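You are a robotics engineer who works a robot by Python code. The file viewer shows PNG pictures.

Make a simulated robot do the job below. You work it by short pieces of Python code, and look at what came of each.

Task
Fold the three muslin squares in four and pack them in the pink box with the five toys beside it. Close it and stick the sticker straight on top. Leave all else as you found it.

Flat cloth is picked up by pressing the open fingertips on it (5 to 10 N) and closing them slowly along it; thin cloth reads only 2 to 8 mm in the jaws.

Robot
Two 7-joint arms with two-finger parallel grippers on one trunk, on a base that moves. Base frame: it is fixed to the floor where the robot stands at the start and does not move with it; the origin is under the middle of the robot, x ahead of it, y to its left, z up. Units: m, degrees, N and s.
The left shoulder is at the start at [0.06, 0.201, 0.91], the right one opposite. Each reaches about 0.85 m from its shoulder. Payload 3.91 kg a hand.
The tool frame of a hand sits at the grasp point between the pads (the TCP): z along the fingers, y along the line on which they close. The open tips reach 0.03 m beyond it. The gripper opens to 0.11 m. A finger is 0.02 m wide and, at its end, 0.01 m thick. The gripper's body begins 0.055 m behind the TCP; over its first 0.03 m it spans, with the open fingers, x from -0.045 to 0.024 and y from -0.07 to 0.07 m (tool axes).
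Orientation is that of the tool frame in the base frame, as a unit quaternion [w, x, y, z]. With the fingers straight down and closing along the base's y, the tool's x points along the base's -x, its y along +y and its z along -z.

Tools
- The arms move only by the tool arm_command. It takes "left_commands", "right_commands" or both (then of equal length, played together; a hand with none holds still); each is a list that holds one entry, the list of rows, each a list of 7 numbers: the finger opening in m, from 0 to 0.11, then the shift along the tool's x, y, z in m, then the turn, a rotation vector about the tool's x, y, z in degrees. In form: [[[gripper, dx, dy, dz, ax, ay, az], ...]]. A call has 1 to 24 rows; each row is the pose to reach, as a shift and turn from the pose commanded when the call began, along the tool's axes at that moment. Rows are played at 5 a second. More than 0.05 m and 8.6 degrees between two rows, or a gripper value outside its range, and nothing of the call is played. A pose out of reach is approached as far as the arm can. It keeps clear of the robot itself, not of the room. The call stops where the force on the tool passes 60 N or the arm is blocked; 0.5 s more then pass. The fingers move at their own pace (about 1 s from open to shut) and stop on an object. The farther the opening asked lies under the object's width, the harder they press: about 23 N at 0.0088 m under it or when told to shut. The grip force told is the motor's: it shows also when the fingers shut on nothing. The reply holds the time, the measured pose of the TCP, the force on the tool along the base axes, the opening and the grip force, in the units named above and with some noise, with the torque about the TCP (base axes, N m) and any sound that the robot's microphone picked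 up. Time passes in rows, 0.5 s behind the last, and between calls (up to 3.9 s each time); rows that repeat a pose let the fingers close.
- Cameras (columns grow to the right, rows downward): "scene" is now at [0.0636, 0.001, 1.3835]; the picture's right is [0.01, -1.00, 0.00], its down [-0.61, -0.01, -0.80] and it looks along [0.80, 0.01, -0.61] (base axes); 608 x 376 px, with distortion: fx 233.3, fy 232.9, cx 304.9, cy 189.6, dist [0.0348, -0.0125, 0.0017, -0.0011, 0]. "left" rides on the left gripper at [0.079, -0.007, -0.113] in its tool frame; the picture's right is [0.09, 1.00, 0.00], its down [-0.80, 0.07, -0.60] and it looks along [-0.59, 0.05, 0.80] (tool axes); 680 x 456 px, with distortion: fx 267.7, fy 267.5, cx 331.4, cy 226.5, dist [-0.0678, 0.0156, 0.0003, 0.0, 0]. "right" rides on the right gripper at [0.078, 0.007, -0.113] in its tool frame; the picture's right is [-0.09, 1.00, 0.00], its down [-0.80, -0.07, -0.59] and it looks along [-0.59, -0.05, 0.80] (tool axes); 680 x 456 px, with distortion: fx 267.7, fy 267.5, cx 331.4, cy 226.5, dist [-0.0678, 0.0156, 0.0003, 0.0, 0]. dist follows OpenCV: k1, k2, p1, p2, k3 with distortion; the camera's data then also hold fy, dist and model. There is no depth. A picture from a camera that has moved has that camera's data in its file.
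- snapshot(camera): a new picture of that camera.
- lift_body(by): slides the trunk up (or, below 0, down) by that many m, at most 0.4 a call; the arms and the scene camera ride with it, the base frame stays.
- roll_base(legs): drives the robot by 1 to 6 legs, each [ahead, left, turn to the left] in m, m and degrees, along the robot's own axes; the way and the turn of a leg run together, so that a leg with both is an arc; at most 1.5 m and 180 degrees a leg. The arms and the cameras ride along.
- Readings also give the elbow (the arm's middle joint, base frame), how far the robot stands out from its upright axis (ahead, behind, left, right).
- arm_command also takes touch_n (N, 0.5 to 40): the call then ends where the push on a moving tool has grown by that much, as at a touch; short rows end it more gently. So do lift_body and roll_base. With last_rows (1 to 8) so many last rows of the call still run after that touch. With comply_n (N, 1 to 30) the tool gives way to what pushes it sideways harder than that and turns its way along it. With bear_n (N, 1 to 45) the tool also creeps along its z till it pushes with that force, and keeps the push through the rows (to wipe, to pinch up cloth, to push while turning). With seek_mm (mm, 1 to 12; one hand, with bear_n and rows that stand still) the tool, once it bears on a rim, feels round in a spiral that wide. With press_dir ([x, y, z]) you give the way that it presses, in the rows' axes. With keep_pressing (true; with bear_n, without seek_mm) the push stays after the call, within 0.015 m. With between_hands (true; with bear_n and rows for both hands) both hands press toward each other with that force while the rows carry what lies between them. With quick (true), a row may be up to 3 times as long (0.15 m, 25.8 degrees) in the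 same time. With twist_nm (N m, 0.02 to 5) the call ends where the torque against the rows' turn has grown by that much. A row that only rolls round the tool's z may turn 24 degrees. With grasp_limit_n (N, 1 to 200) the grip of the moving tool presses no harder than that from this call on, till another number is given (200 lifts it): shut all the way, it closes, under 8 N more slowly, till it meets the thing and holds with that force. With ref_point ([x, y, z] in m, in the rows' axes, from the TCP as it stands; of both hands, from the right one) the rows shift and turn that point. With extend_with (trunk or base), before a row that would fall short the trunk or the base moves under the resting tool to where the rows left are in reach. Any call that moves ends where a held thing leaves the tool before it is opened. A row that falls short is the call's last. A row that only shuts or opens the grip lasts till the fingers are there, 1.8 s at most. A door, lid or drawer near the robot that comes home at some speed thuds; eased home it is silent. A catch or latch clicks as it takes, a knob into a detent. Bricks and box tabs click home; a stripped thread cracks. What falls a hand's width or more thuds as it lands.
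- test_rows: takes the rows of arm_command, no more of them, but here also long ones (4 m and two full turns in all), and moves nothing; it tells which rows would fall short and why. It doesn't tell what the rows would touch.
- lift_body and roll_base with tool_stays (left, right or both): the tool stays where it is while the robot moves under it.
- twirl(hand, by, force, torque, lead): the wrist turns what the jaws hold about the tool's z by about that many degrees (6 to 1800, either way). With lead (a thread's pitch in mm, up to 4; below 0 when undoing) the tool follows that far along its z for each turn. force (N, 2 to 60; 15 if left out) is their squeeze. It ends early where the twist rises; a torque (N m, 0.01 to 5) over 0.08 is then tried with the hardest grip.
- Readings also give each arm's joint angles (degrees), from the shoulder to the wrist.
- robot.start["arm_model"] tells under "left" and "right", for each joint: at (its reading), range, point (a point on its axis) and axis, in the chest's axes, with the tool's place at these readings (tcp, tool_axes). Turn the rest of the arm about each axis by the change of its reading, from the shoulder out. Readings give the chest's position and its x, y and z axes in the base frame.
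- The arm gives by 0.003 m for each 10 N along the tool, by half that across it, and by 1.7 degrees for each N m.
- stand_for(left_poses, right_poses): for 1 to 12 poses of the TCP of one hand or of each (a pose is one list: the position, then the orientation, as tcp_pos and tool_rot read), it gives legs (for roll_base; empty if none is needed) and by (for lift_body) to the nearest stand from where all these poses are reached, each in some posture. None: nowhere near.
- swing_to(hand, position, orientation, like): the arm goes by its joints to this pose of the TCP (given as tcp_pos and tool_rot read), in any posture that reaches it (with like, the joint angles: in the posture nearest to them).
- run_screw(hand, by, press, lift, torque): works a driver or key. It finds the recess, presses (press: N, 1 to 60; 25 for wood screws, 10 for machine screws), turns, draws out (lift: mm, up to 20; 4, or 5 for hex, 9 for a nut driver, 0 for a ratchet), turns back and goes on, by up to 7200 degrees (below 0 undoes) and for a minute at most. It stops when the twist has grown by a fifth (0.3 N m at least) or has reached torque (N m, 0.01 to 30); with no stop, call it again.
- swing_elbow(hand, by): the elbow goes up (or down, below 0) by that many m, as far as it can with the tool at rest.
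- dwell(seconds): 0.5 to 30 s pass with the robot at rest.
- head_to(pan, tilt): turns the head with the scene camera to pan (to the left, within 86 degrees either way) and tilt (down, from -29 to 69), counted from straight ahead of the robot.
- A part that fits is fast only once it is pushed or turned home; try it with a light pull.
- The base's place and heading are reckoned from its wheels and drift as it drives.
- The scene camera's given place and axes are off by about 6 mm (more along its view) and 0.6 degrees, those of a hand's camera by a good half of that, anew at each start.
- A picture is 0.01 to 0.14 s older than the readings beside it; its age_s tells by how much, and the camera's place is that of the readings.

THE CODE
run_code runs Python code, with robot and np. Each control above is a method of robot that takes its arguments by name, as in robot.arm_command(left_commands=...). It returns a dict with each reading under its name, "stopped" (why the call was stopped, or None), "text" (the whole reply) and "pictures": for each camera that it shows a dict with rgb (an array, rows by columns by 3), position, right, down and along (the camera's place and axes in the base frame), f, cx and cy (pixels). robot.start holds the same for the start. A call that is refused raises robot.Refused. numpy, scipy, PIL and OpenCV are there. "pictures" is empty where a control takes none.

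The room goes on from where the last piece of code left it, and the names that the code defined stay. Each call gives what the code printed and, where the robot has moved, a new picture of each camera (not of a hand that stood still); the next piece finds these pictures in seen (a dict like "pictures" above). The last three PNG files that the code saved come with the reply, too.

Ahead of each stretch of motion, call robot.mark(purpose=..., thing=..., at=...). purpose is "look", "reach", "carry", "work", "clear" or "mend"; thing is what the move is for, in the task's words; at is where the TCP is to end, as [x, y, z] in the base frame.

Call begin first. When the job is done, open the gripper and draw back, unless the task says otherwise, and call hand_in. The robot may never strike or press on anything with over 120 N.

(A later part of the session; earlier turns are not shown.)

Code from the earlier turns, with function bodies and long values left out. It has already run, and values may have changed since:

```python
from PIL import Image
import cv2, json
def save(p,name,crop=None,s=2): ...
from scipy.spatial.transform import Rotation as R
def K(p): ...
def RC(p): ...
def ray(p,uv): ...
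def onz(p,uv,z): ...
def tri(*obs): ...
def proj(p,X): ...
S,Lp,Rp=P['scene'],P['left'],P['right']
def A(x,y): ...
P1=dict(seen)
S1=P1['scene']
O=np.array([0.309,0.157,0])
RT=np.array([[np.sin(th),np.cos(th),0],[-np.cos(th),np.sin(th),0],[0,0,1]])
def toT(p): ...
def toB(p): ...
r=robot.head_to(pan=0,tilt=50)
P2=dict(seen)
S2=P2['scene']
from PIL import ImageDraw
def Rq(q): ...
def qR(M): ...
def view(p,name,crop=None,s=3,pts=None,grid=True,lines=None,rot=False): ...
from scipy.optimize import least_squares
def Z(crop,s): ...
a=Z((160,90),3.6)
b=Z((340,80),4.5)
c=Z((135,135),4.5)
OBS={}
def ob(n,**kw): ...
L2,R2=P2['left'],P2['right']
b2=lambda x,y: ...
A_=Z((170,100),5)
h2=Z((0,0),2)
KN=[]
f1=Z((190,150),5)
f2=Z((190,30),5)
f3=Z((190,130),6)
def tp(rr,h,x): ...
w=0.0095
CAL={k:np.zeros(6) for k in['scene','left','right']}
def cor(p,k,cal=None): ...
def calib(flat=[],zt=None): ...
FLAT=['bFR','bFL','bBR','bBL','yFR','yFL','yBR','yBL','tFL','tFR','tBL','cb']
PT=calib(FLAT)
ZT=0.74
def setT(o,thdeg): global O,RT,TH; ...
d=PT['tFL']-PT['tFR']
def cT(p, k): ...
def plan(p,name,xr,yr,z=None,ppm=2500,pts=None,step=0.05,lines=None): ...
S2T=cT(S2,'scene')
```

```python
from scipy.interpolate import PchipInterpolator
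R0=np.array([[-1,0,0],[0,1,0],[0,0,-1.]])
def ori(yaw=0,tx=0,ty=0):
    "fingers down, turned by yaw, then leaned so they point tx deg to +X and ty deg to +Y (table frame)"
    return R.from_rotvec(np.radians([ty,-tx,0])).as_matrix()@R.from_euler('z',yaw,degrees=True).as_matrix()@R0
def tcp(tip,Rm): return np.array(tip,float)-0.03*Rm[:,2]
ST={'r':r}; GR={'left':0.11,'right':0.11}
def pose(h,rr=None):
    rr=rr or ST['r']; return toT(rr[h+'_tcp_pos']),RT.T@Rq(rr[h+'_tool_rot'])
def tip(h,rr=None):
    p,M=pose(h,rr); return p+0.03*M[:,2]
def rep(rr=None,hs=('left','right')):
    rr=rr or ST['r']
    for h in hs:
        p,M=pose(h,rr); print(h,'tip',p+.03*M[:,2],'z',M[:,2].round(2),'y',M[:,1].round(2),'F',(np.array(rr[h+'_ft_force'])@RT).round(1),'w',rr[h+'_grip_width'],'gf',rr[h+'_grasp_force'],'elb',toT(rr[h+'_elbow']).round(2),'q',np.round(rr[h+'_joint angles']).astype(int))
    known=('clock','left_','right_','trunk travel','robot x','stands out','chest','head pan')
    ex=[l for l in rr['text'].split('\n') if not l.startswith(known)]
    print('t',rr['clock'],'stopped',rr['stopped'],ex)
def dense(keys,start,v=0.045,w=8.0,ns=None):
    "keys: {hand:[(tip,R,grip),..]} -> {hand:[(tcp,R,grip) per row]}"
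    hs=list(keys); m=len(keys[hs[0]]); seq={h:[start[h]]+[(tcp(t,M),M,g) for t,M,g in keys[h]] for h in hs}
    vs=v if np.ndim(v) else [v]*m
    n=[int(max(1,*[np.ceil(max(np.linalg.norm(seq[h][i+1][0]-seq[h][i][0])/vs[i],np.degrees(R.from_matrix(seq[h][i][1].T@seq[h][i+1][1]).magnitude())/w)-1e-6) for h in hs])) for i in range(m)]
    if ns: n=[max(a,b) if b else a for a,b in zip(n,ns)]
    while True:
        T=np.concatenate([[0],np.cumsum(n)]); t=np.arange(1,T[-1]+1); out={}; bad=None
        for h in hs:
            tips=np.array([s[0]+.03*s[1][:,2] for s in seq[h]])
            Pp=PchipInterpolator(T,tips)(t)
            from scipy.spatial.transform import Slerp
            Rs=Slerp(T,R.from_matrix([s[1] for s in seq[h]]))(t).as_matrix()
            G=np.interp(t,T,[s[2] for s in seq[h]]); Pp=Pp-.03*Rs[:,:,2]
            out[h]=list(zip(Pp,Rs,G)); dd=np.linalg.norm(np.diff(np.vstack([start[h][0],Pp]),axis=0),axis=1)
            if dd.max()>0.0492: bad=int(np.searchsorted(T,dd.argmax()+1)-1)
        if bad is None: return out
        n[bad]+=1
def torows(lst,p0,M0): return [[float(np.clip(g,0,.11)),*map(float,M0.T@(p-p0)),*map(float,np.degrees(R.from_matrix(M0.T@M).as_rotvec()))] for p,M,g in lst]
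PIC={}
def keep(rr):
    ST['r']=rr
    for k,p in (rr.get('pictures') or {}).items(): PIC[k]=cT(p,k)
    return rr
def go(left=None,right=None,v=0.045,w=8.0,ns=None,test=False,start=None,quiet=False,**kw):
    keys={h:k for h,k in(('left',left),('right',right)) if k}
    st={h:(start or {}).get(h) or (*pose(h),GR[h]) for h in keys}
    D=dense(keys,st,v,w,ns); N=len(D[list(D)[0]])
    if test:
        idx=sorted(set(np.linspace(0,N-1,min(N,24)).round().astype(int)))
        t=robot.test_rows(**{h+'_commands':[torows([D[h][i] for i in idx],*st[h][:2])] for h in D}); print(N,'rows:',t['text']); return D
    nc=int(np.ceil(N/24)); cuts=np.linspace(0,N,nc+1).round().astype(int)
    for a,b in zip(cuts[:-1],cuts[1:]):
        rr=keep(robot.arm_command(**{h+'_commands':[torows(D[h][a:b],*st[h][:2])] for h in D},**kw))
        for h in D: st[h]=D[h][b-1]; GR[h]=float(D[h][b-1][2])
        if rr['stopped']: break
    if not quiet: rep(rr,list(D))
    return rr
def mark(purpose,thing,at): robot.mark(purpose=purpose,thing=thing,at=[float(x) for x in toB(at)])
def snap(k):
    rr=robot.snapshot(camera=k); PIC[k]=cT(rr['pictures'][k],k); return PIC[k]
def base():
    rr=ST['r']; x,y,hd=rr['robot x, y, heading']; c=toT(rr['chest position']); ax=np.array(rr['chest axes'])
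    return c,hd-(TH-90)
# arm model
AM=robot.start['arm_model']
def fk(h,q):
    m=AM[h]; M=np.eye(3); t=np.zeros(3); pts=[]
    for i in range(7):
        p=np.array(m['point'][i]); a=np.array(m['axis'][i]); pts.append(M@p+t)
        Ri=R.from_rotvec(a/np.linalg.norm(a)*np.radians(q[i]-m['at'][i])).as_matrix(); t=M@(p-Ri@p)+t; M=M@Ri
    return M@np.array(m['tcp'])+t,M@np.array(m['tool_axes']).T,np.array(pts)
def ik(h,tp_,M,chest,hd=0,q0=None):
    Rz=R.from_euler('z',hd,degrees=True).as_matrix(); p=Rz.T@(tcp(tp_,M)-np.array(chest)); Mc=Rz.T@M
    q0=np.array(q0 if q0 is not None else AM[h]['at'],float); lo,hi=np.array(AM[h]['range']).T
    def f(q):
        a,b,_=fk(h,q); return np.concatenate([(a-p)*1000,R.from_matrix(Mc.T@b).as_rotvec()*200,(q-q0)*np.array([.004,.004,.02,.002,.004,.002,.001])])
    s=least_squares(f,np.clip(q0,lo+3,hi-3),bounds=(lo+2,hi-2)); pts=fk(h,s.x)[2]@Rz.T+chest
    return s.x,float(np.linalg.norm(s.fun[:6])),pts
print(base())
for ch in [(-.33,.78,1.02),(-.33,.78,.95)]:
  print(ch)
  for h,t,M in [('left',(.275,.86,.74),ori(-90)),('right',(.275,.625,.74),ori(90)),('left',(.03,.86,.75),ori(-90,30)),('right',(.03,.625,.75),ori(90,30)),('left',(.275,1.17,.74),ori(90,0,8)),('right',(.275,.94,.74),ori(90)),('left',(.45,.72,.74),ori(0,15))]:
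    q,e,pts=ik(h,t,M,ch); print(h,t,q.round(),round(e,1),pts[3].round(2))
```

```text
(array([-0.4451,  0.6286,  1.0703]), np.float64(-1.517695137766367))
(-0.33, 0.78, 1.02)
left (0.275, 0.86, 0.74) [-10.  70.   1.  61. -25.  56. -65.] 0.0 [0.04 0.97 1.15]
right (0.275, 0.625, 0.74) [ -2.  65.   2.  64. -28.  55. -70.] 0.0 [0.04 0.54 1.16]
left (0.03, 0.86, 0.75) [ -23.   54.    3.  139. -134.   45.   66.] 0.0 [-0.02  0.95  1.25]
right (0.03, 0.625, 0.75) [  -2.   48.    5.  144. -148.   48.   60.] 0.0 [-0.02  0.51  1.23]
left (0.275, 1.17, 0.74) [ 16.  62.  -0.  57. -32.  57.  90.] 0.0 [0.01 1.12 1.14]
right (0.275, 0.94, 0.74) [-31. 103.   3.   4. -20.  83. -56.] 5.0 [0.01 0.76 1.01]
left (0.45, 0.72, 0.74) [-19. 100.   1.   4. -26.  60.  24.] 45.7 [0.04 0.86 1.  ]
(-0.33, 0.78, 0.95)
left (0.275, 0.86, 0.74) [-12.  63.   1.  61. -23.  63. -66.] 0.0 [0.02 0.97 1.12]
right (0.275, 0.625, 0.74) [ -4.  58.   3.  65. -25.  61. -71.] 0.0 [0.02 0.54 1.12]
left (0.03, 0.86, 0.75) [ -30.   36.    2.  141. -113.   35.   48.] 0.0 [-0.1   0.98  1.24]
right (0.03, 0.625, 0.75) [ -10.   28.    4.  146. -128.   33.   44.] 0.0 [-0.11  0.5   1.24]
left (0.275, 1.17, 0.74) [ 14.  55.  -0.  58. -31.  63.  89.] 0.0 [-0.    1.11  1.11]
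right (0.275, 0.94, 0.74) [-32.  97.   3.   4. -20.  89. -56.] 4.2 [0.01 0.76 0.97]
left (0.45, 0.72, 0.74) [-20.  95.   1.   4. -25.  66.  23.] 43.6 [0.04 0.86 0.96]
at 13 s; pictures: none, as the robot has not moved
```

```python
def drive(X,Y,hd=0,**kw):
    c,h=base(); d=R.from_euler('z',-h,degrees=True).apply([X-c[0],Y-c[1],0])
    t=hd-h if abs(hd-h)>1.2 else 0
    rr=keep(robot.roll_base(legs=[[float(d[0]),float(d[1]),float(t)]],**kw)); rep(rr); print(base()); return rr
mark("reach","blue muslin square",(0.1,0.75,1.1))
drive(-0.33,0.745)
snap('scene');snap('left');snap('right')
kp=[toT(PT[n]) for n in PT if n[0] in 'byt' or n in('cFL','cFR')]
plan(PIC['scene'],'a.png',(-.05,.6),(-.05,1.3),ppm=1150,pts=kp);
plan(PIC['left'],'b.png',(-.05,.6),(.5,1.3),ppm=1600,pts=kp);
plan(PIC['right'],'c.png',(-.05,.6),(.3,1.1),ppm=1600,pts=kp);
```

```text
left tip [0.0876 0.887  1.0904] z [ 0.  0. -1.] y [0.01 1.   0.  ] F [-0.2 -0.1  0. ] w 0.1099 gf 0.0 elb [-0.19  1.03  1.39] q [-20  15   1  94 -19  79  26]
right tip [0.0839 0.5822 1.0512] z [ 0.  0. -1.] y [0.01 1.   0.  ] F [-0.6  0.2 -0.2] w 0.1099 gf 0.1 elb [-0.18  0.45  1.38] q [-16  16   2 100 -21  72  26]
t 14.9 stopped None []
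(array([-0.3304,  0.7411,  1.0703]), np.float64(-0.31769513776637837))
at 15 s; pictures: scene, right, left, a.png, b.png, c.png
```

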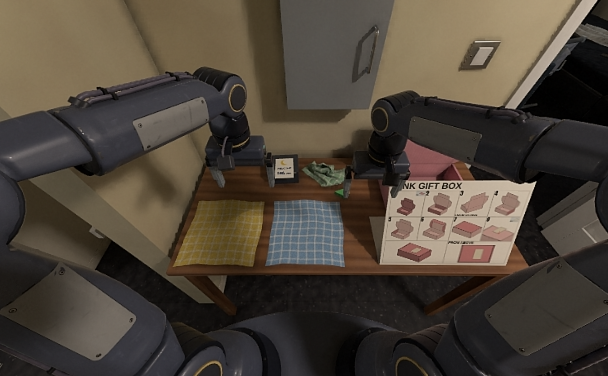

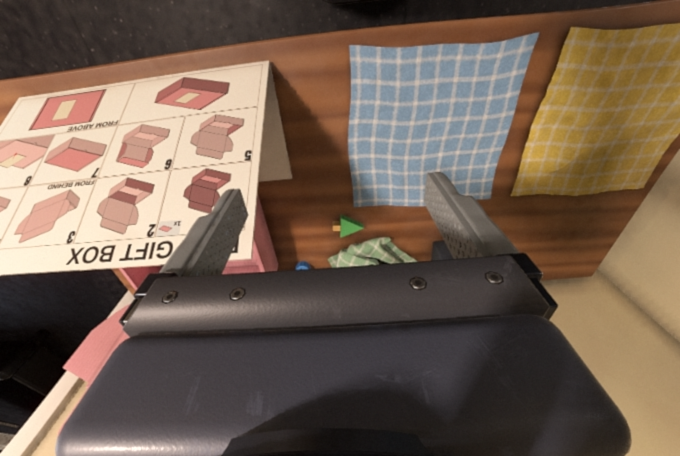

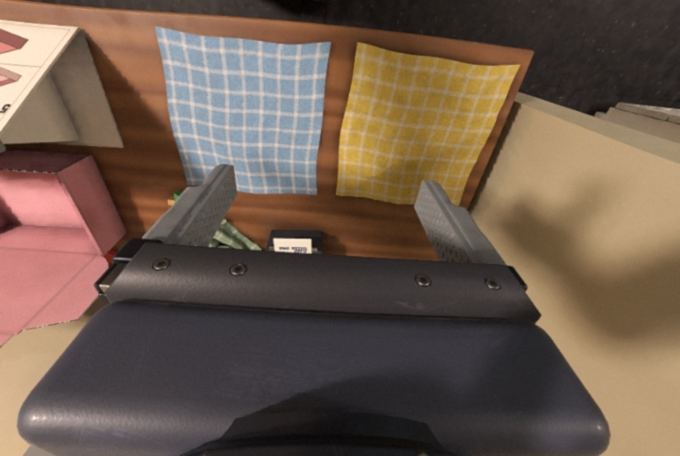

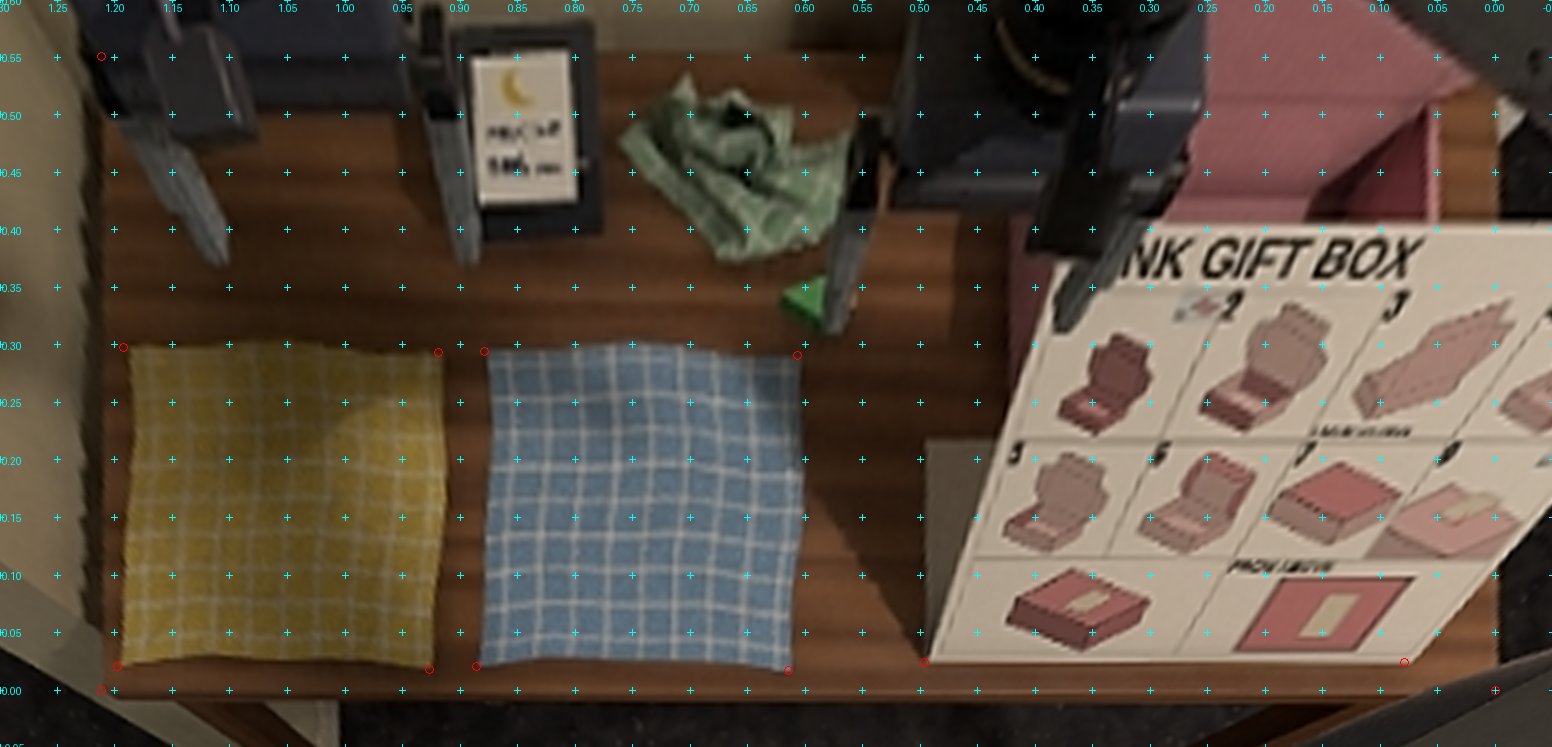

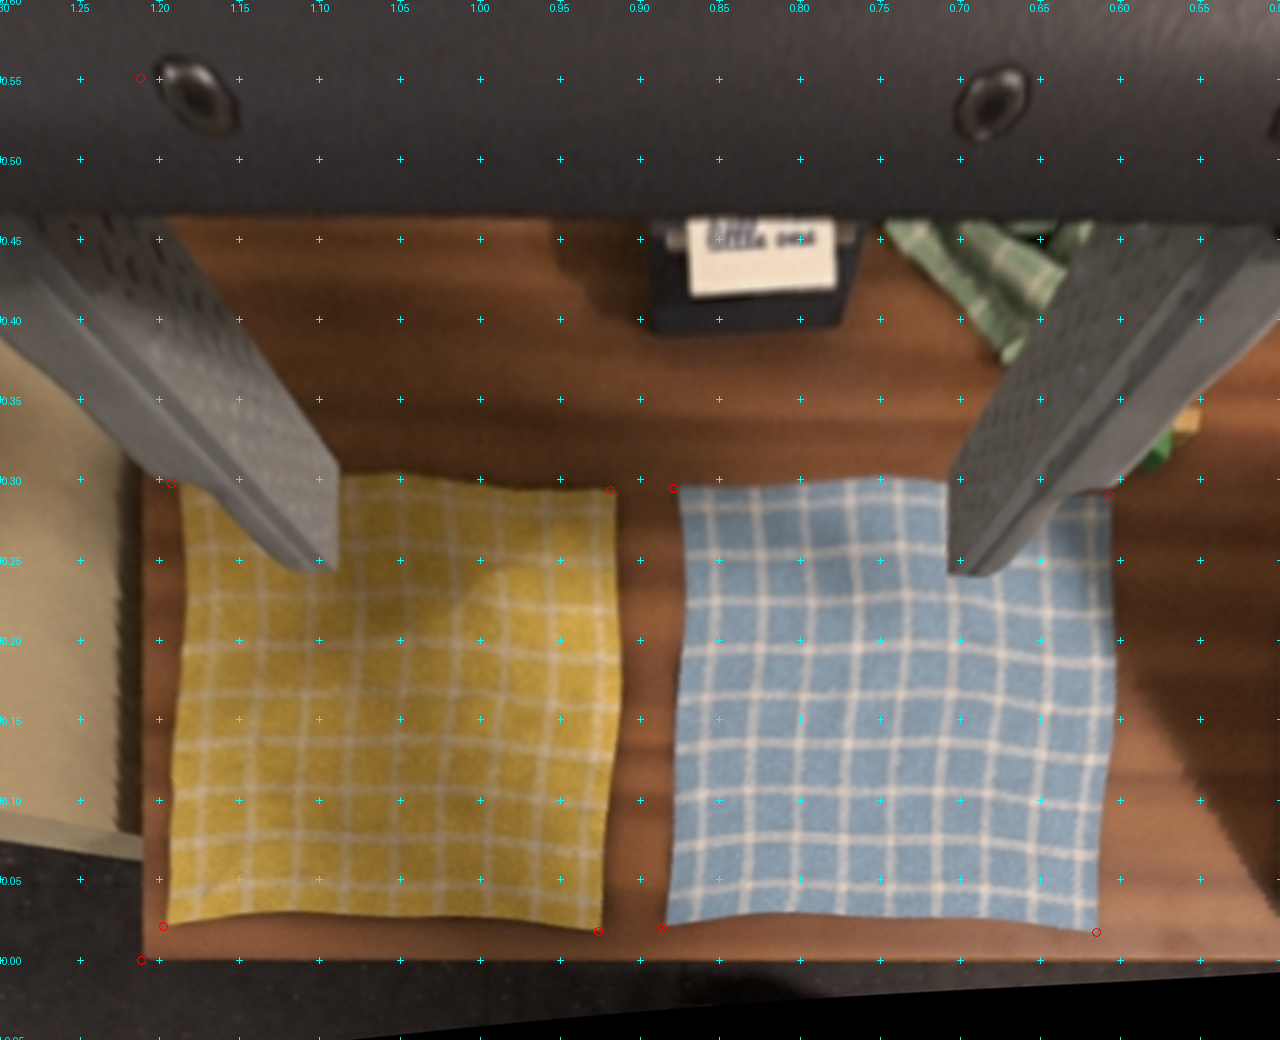

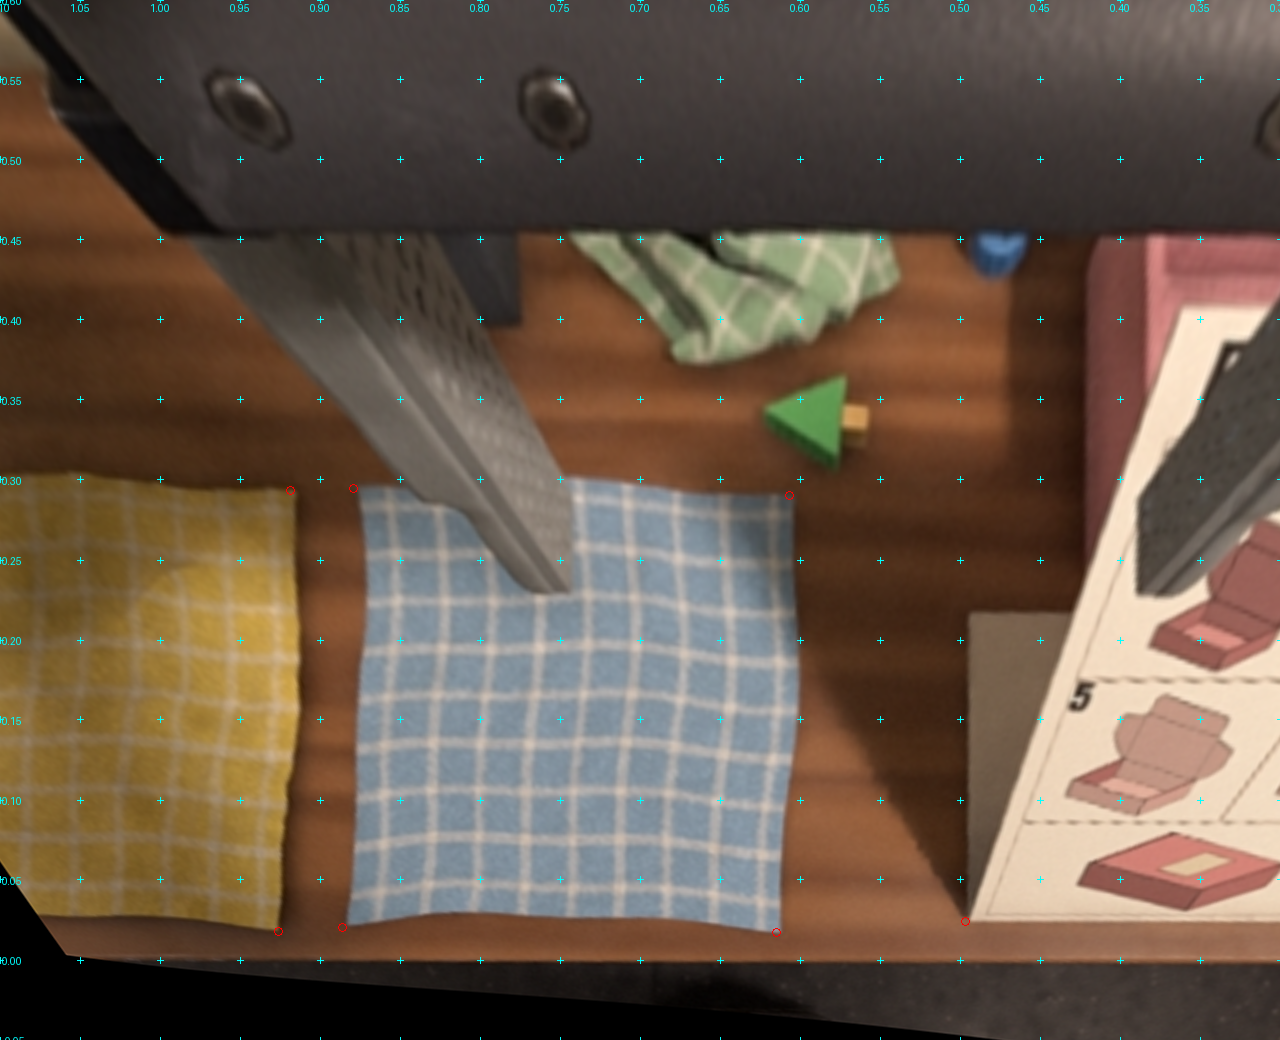

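```python
def shiftT(dx,dy,dth=0,about=(0.2,0.7)):
    "things appear displaced by (dx,dy) and turned by dth about a point: move the frame with them"
    global O
    a=np.array([*about,0]); Rz=R.from_euler('z',dth,degrees=True).as_matrix()
    o=toB(a+[dx,dy,0]-Rz@a); setT(o,TH+dth)
o,dd=ray(S2T,(341.5,153.5)); print('card top',o+dd*(0.497-o[1])/dd[1]); print(tri((S2T,(341.5,153.5)),(PIC['right'],(251,259))))
shiftT(0.0005,-0.003)
L=[((0.19,0.868,0.93),ori(-60),0.07),((0.278,0.860,0.79),ori(-90),0.042),((0.278,0.860,0.752),ori(-90),0.042)]
Rr=[((0.19,0.62,0.93),ori(60),0.07),((0.274,0.626,0.79),ori(90),0.042),((0.274,0.626,0.752),ori(90),0.042)]
go(L,Rr,test=True)
mark("reach","blue muslin square, far corners",(0.276,0.743,0.782))
go(L,Rr,ns=[0,0,3])
plan(PIC['left'],'a.png',(.18,.38),(.78,.98),ppm=4000,step=.02);
plan(PIC['right'],'b.png',(.18,.38),(.52,.72),ppm=4000,step=.02);
```

```text
card top [0.1758 0.497  1.0013]
(array([0.1664, 0.4989, 1.0108]), [0.0008, 0.0008])
13 rows: every row is in reach
left tip [0.2786 0.8618 0.752 ] z [-0.  0. -1.] y [ 1.  0. -0.] F [-0.2  0.3 -0.2] w 0.0425 gf 0.0 elb [0.05 0.98 1.17] q [  0  72  10  62 -37  54 -62]
right tip [0.274  0.6276 0.7521] z [-0.  0. -1.] y [-1. -0.  0.] F [-0.1  0.2 -0.2] w 0.0425 gf 0.0 elb [0.05 0.5  1.17] q [  0  72  12  62 -40  55 -61]
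t 19.1 stopped None ["left joints allow a turn about the tool's z of: [120.0, -270.0]", "right joints allow a turn about the tool's z of: [270.0, -120.0]"]
at 19 s; pictures: scene, right, left, a.png, b.png
```

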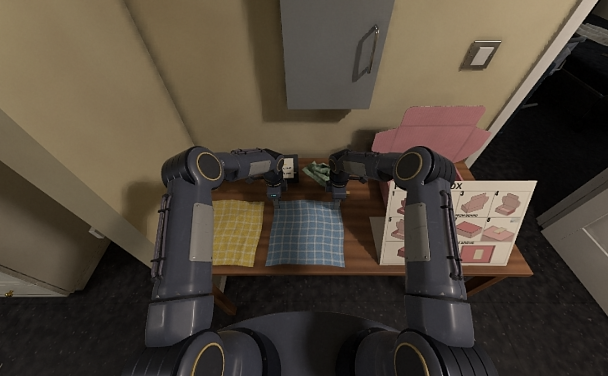

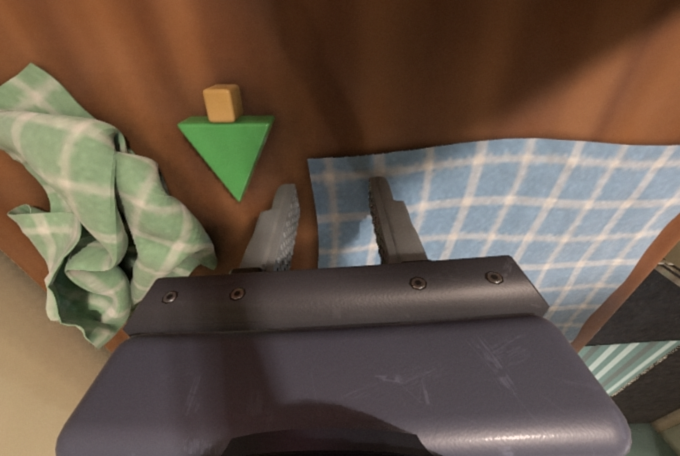

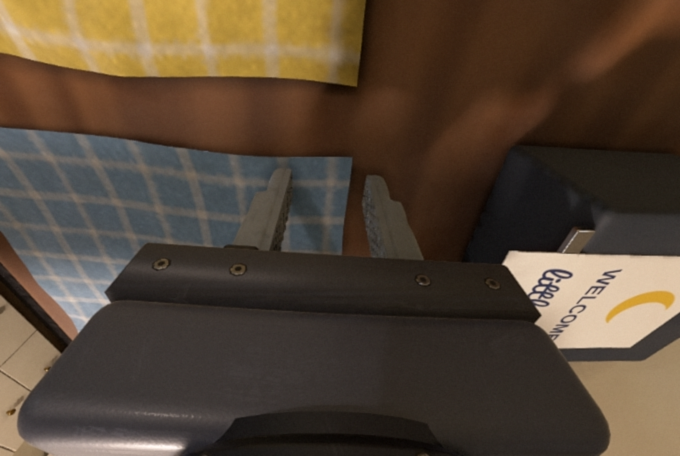

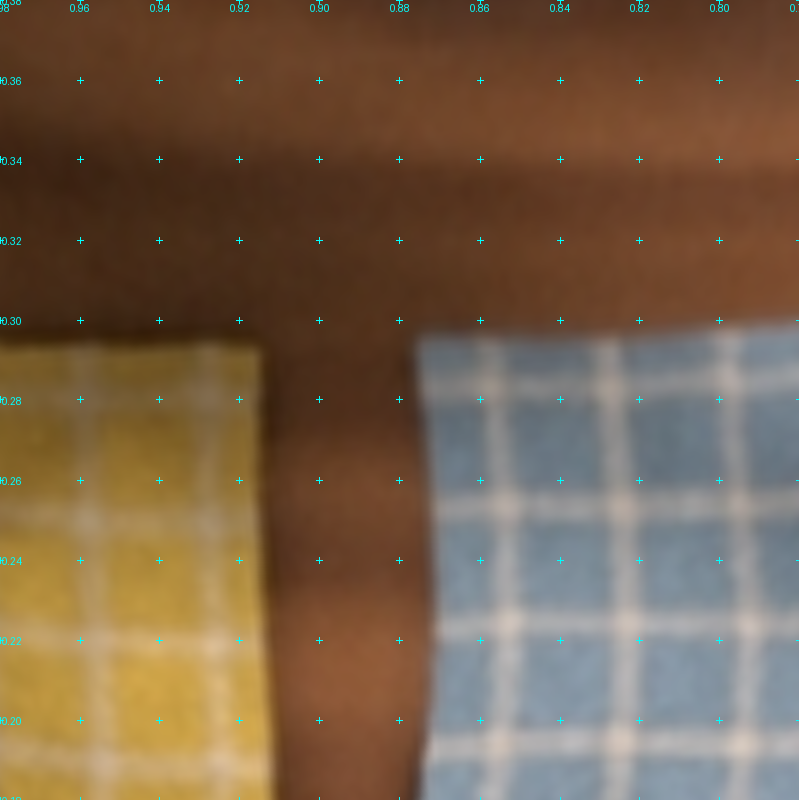

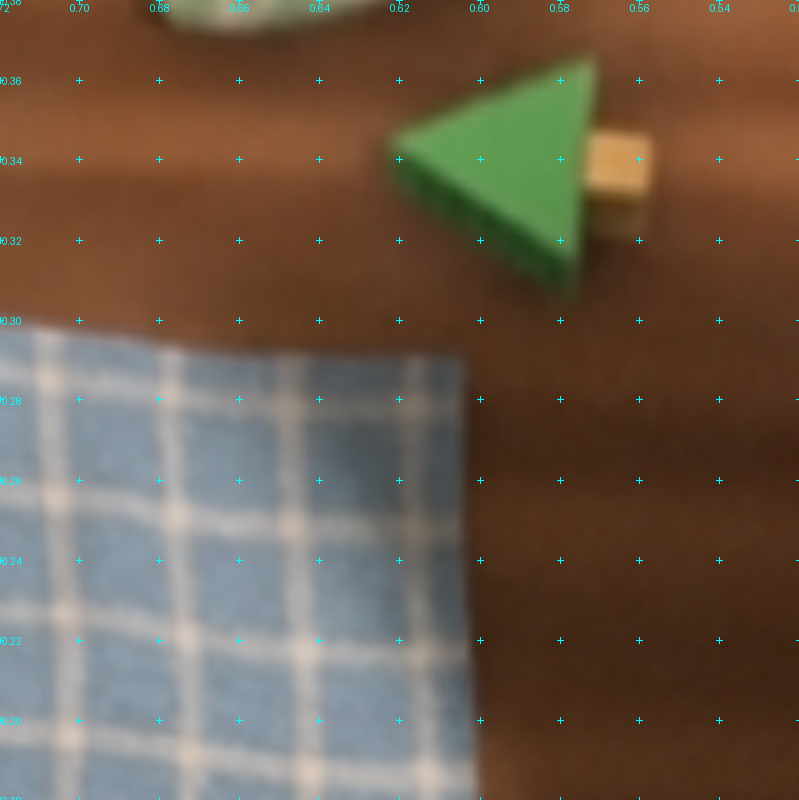

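```python
def snaps(): 
    for k in('scene','left','right'): snap(k)
snaps(); G1=PIC['right']
def side(ims,name):
    W=Image.new('RGB',(sum(i.width for i in ims),max(i.height for i in ims))); x=0
    for i in ims: W.paste(i,(x,0)); x+=i.width
    W.save(name)
side([plan(PIC['left'],None,(.2,.36),(.8,.96),ppm=4000,step=.02),plan(PIC['right'],None,(.2,.36),(.54,.70),ppm=4000,step=.02)],'a.png')
plan(G1,'b.png',(.34,.56),(.5,.8),z=0.745,ppm=4500,step=.02);
view(PIC['left'],'c.png',(440,130,680,380),4);
```

```text
at 19 s; pictures: a.png, b.png, c.png
```

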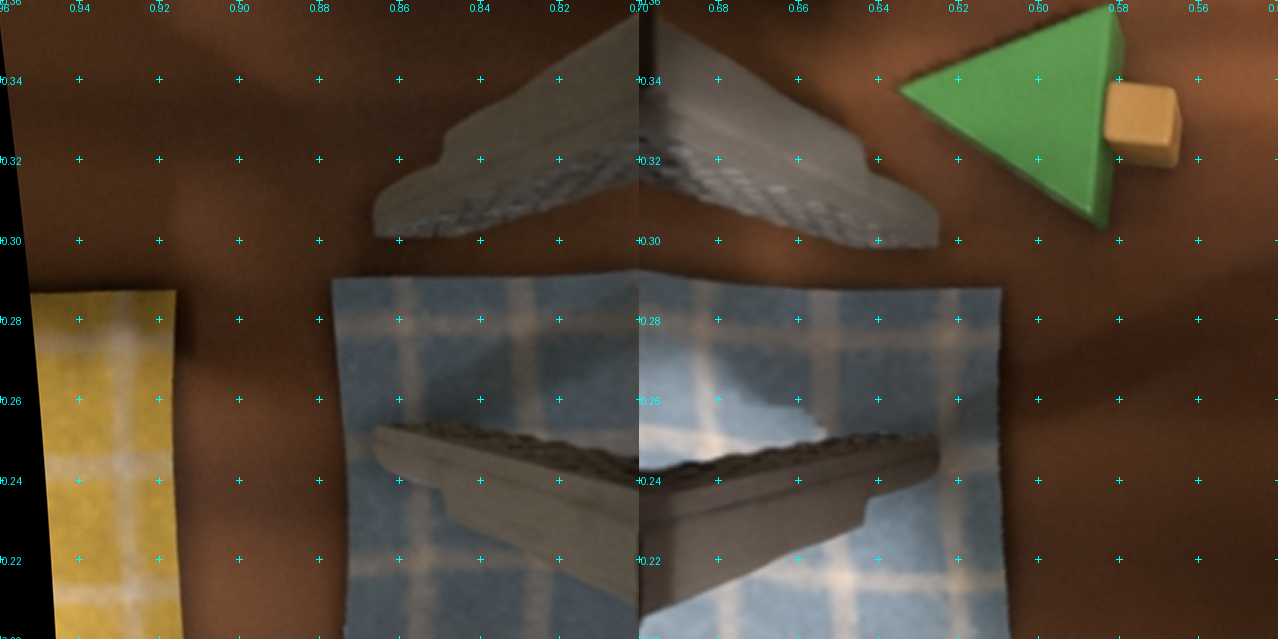

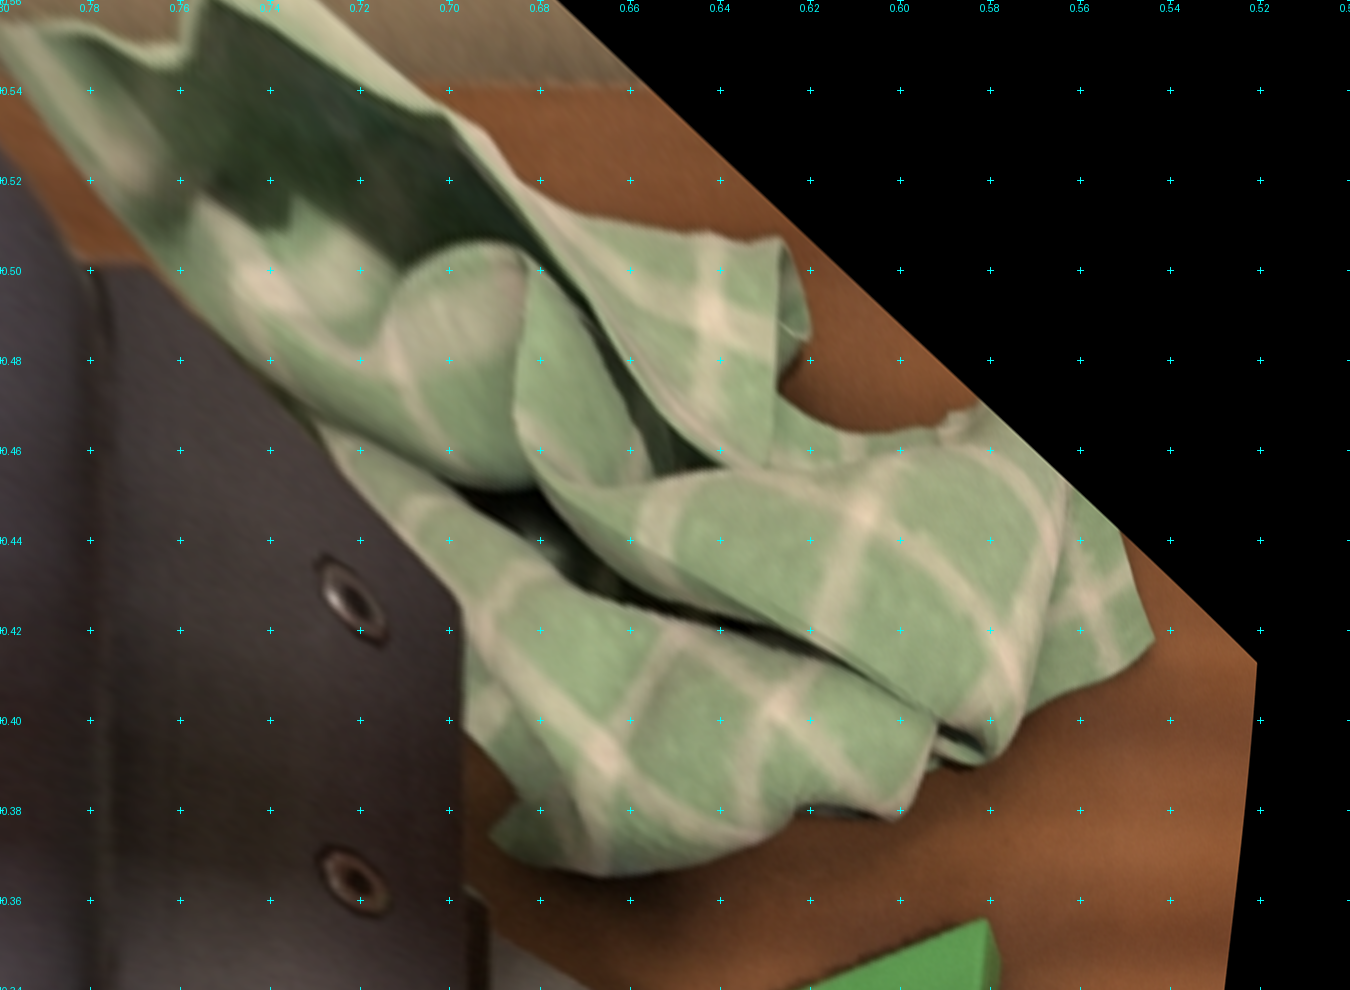

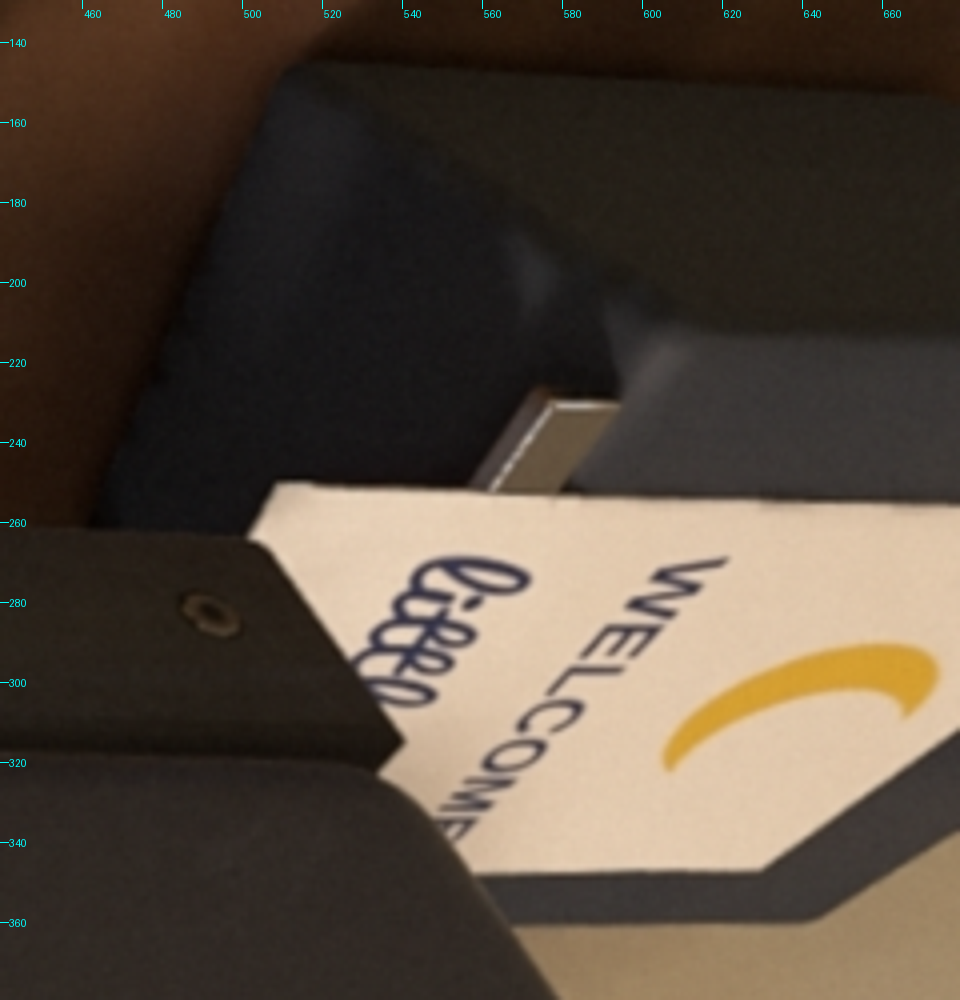

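```python
def pinch(shift,g0,force=7,wait=6,step=0.005,extra=None,**kw):
    "shift: {hand: table-frame shift made in the first rows}"
    cmd={}
    gs=[g0]*wait+list(np.arange(g0-step,0.004,-step))+[0,0,0]
    for h,s in shift.items():
        p,M=pose(h); rows=[]
        for i,g in enumerate(gs):
            d=np.array(s,float)*min(1,(i+1)/2)
            if extra: d=d+np.array(extra[h])*(1-g/g0)
            rows.append([float(g),*map(float,M.T@d),0,0,0])
        cmd[h+'_commands']=[rows]; GR[h]=0
    rr=keep(robot.arm_command(**cmd,bear_n=force,**kw)); rep(rr,list(shift)); return rr
mark("work","blue muslin square, pinch the far corners",(0.272,0.743,0.774))
pinch({'left':(-0.005,-0.001,-0.002),'right':(-0.003,-0.001,-0.002)},0.042)
```

```text
left tip [0.2737 0.8594 0.7437] z [-0. -0. -1.] y [ 1.  0. -0.] F [ 0.7 -0.9  8.1] w 0.0053 gf 15.9 elb [0.05 0.98 1.17] q [  0  72  10  62 -37  53 -62]
right tip [0.272  0.6268 0.7413] z [-0. -0. -1.] y [-1.  0.  0.] F [-1.4  0.3  6.4] w 0.0022 gf 23.9 elb [0.05 0.51 1.16] q [  0  73  11  62 -40  54 -61]
t 24.3 stopped None ["left joints allow a turn about the tool's z of: [120.0, -270.0]", "right joints allow a turn about the tool's z of: [270.0, -120.0]"]
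at 24 s; pictures: scene, right, left
```

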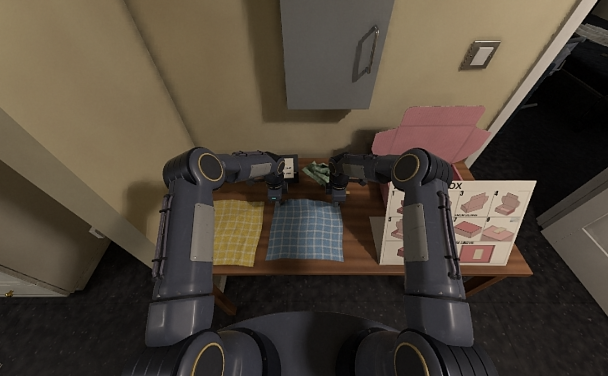

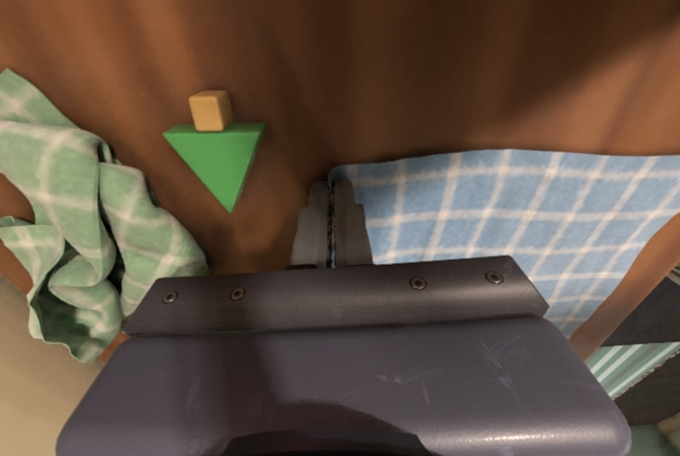

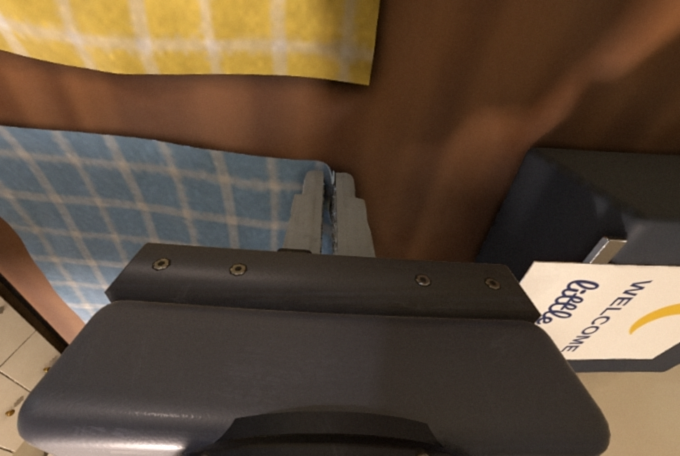

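```python
ZT=0.743
snaps()
side([view(PIC['left'],'a.png',(270,140,400,270),5),view(PIC['right'],'a.png',(270,140,400,270),5)],'a.png')
plan(PIC['scene'],'b.png',(-.02,.36),(.55,.95),ppm=2500,step=.02);
```

```text
at 24 s; pictures: a.png, b.png
```

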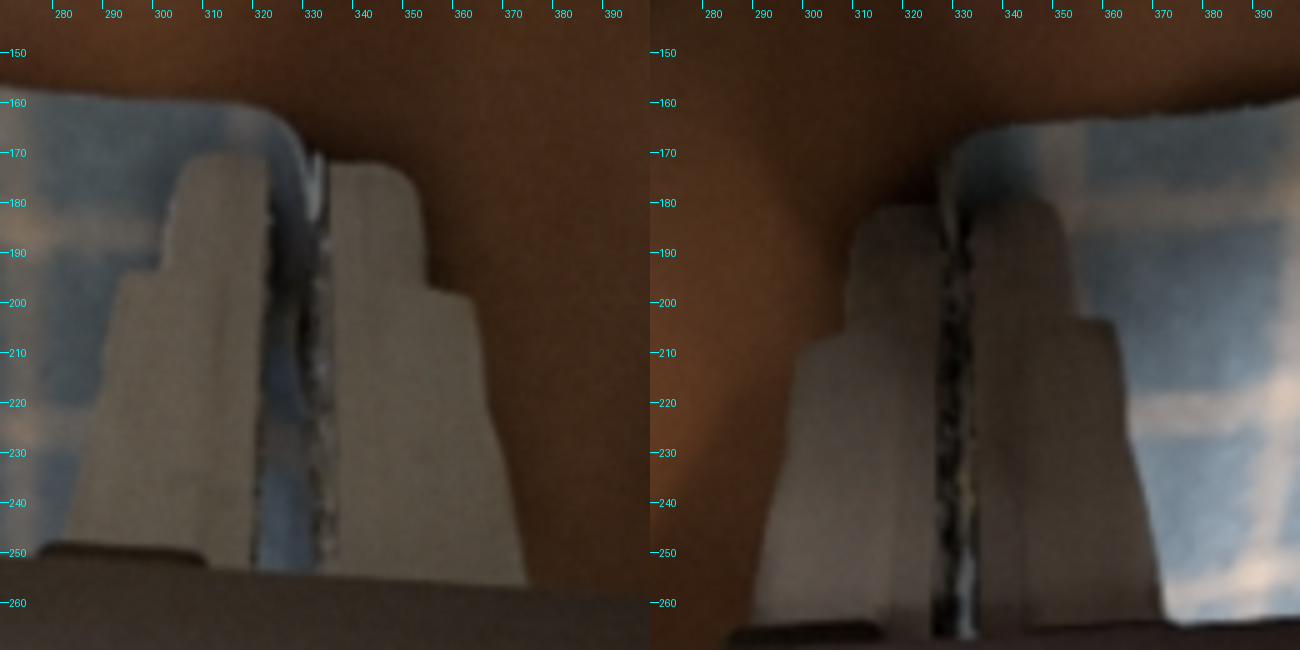

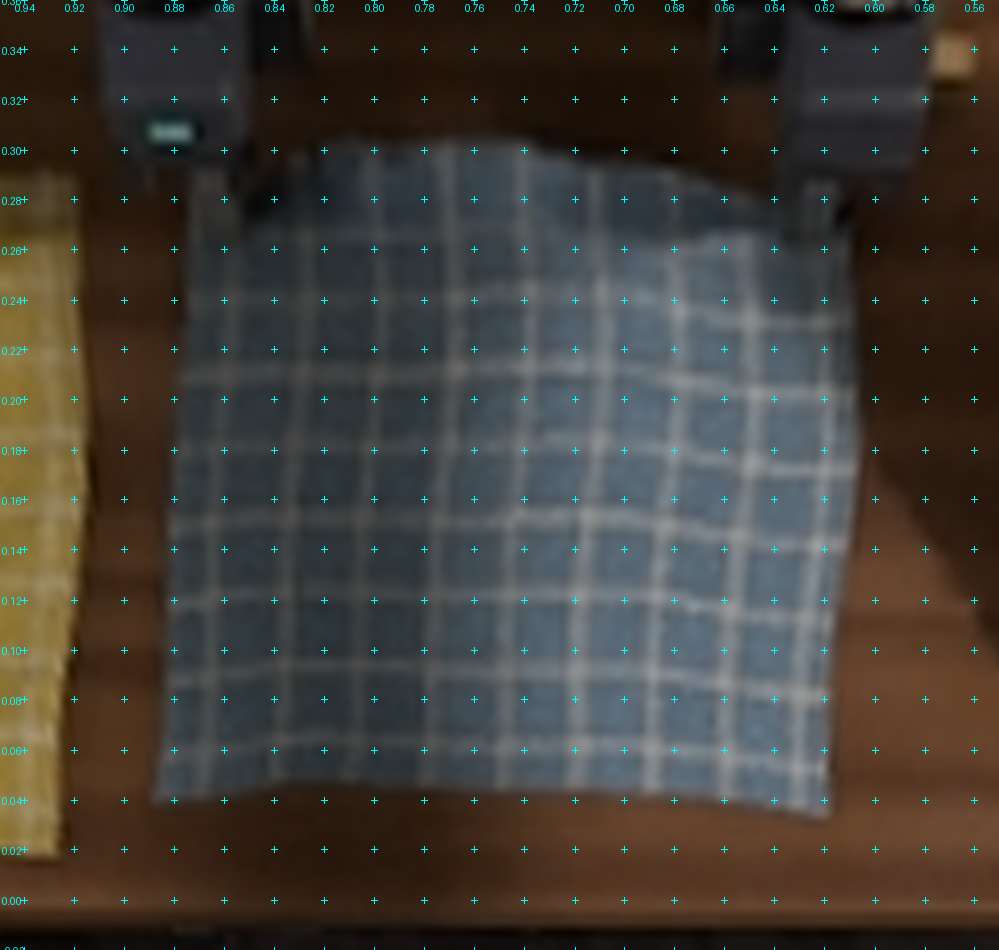

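```python
def arc(x0,x1,y0,y1,yaw,tilt=25,H=0.08,zend=0.755):
    ks=[]
    for s,hh in [(0.12,0.42),(0.3,0.83),(0.5,1.0),(0.72,0.78),(0.9,0.38)]:
        ks.append(((x0+(x1-x0)*s,y0+(y1-y0)*s,ZT+H*hh),ori(yaw,tilt*s),0))
    ks.append(((x1,y1,zend),ori(yaw,tilt),0)); return ks
L=arc(0.2737,0.080,0.8594,0.868,-90); Rr=arc(0.272,0.072,0.6268,0.634,90)
go(L,Rr,v=0.022,test=True)
mark("work","blue muslin square, first fold",(0.063,0.75,0.782))
go(L,Rr,v=0.022)
snaps()
plan(PIC['scene'],'b.png',(-.02,.36),(.55,.95),ppm=2500,step=.02);
```

```text
16 rows: every row is in reach
left tip [0.0793 0.8693 0.7515] z [ 0.42  0.   -0.91] y [ 0.91 -0.    0.42] F [ 0.3 -2.3 -0.2] w 0.0024 gf 9.1 elb [0.02 1.02 1.24] q [   2   58   11  129 -136   42   45]
right tip [0.0716 0.6326 0.7507] z [ 0.43  0.   -0.91] y [-0.91 -0.   -0.43] F [-0.5  2.  -0.3] w 0.0022 gf 23.9 elb [-0.11  0.8   1.21] q [-61  82 -51 129 -36 -34 -12]
t 29.2 stopped None ["left joints allow a turn about the tool's z of: [80.0, -200.0]", "right joints allow a turn about the tool's z of: [360.0, -40.0]"]
at 29 s; pictures: scene, right, left, b.png
```

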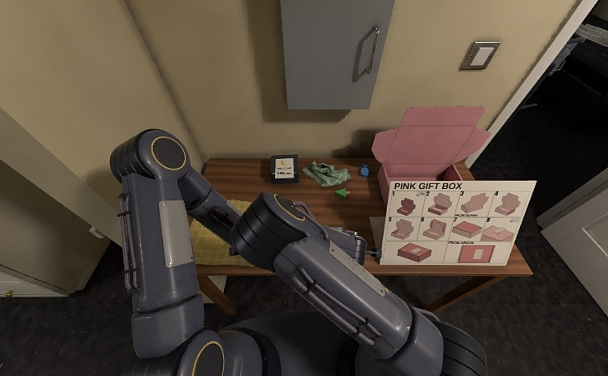

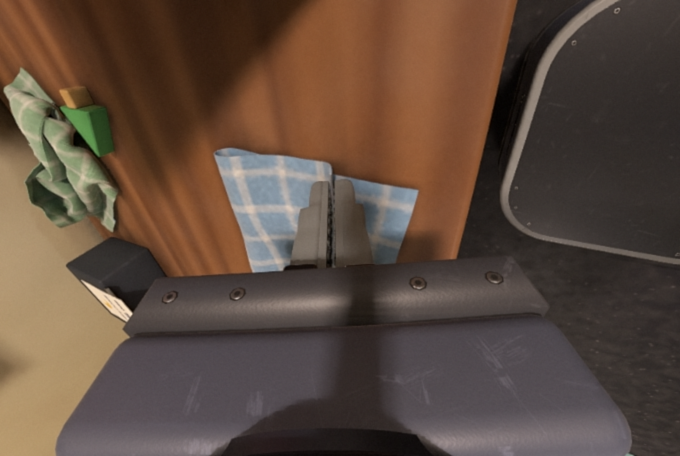

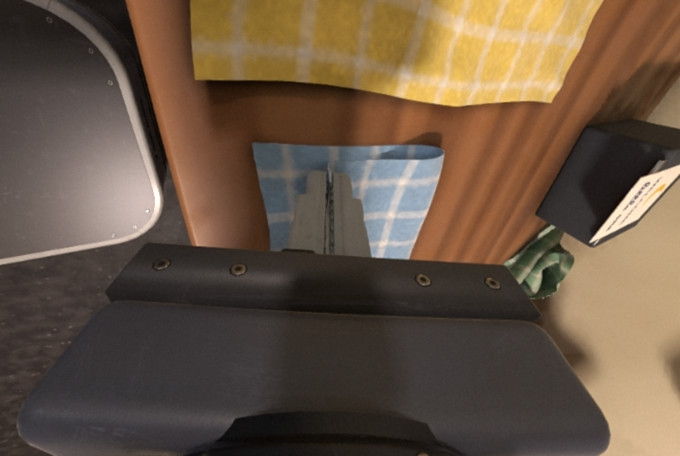

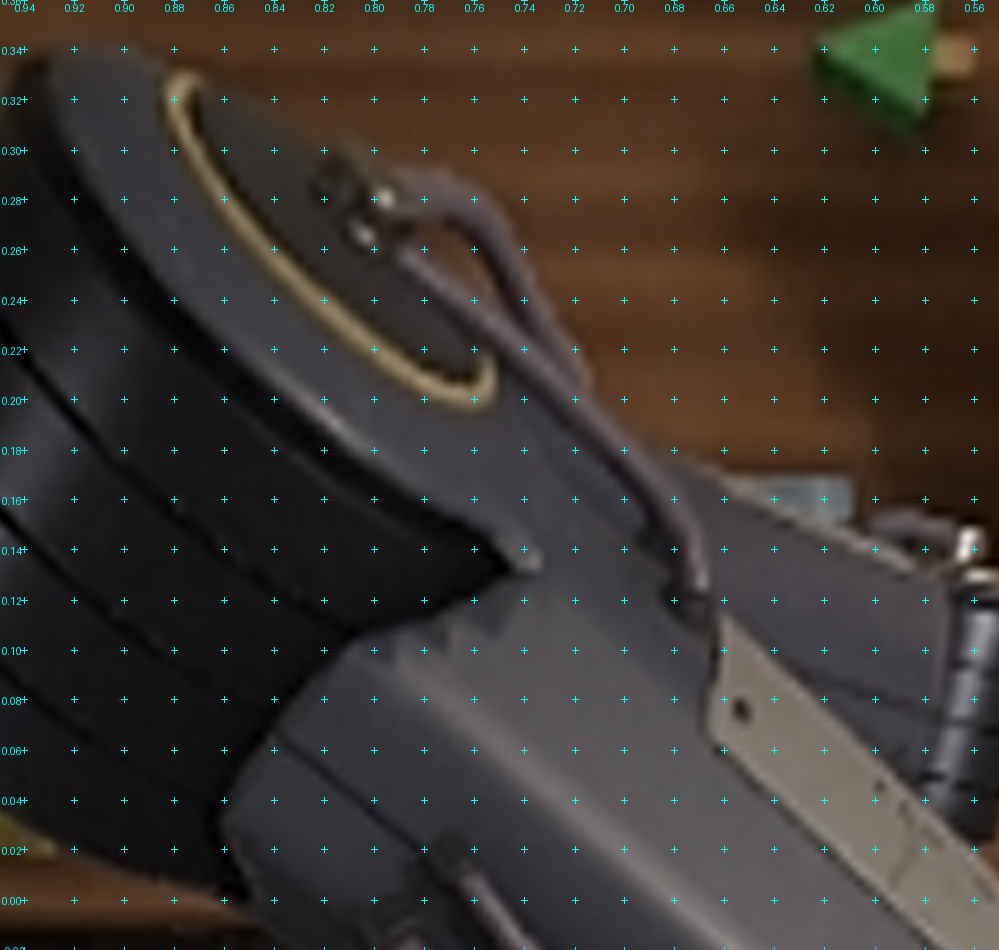

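```python
side([plan(PIC['left'],None,(0,.22),(.80,.94),ppm=4500,step=.02,z=.746),plan(PIC['right'],None,(0,.22),(.56,.70),ppm=4500,step=.02,z=.746)],'a.png')
side([view(PIC['left'],'b.png',(240,120,460,270),3.4),view(PIC['right'],'b.png',(205,120,425,270),3.4)],'b.png')
```

```text
at 29 s; pictures: a.png, b.png
```

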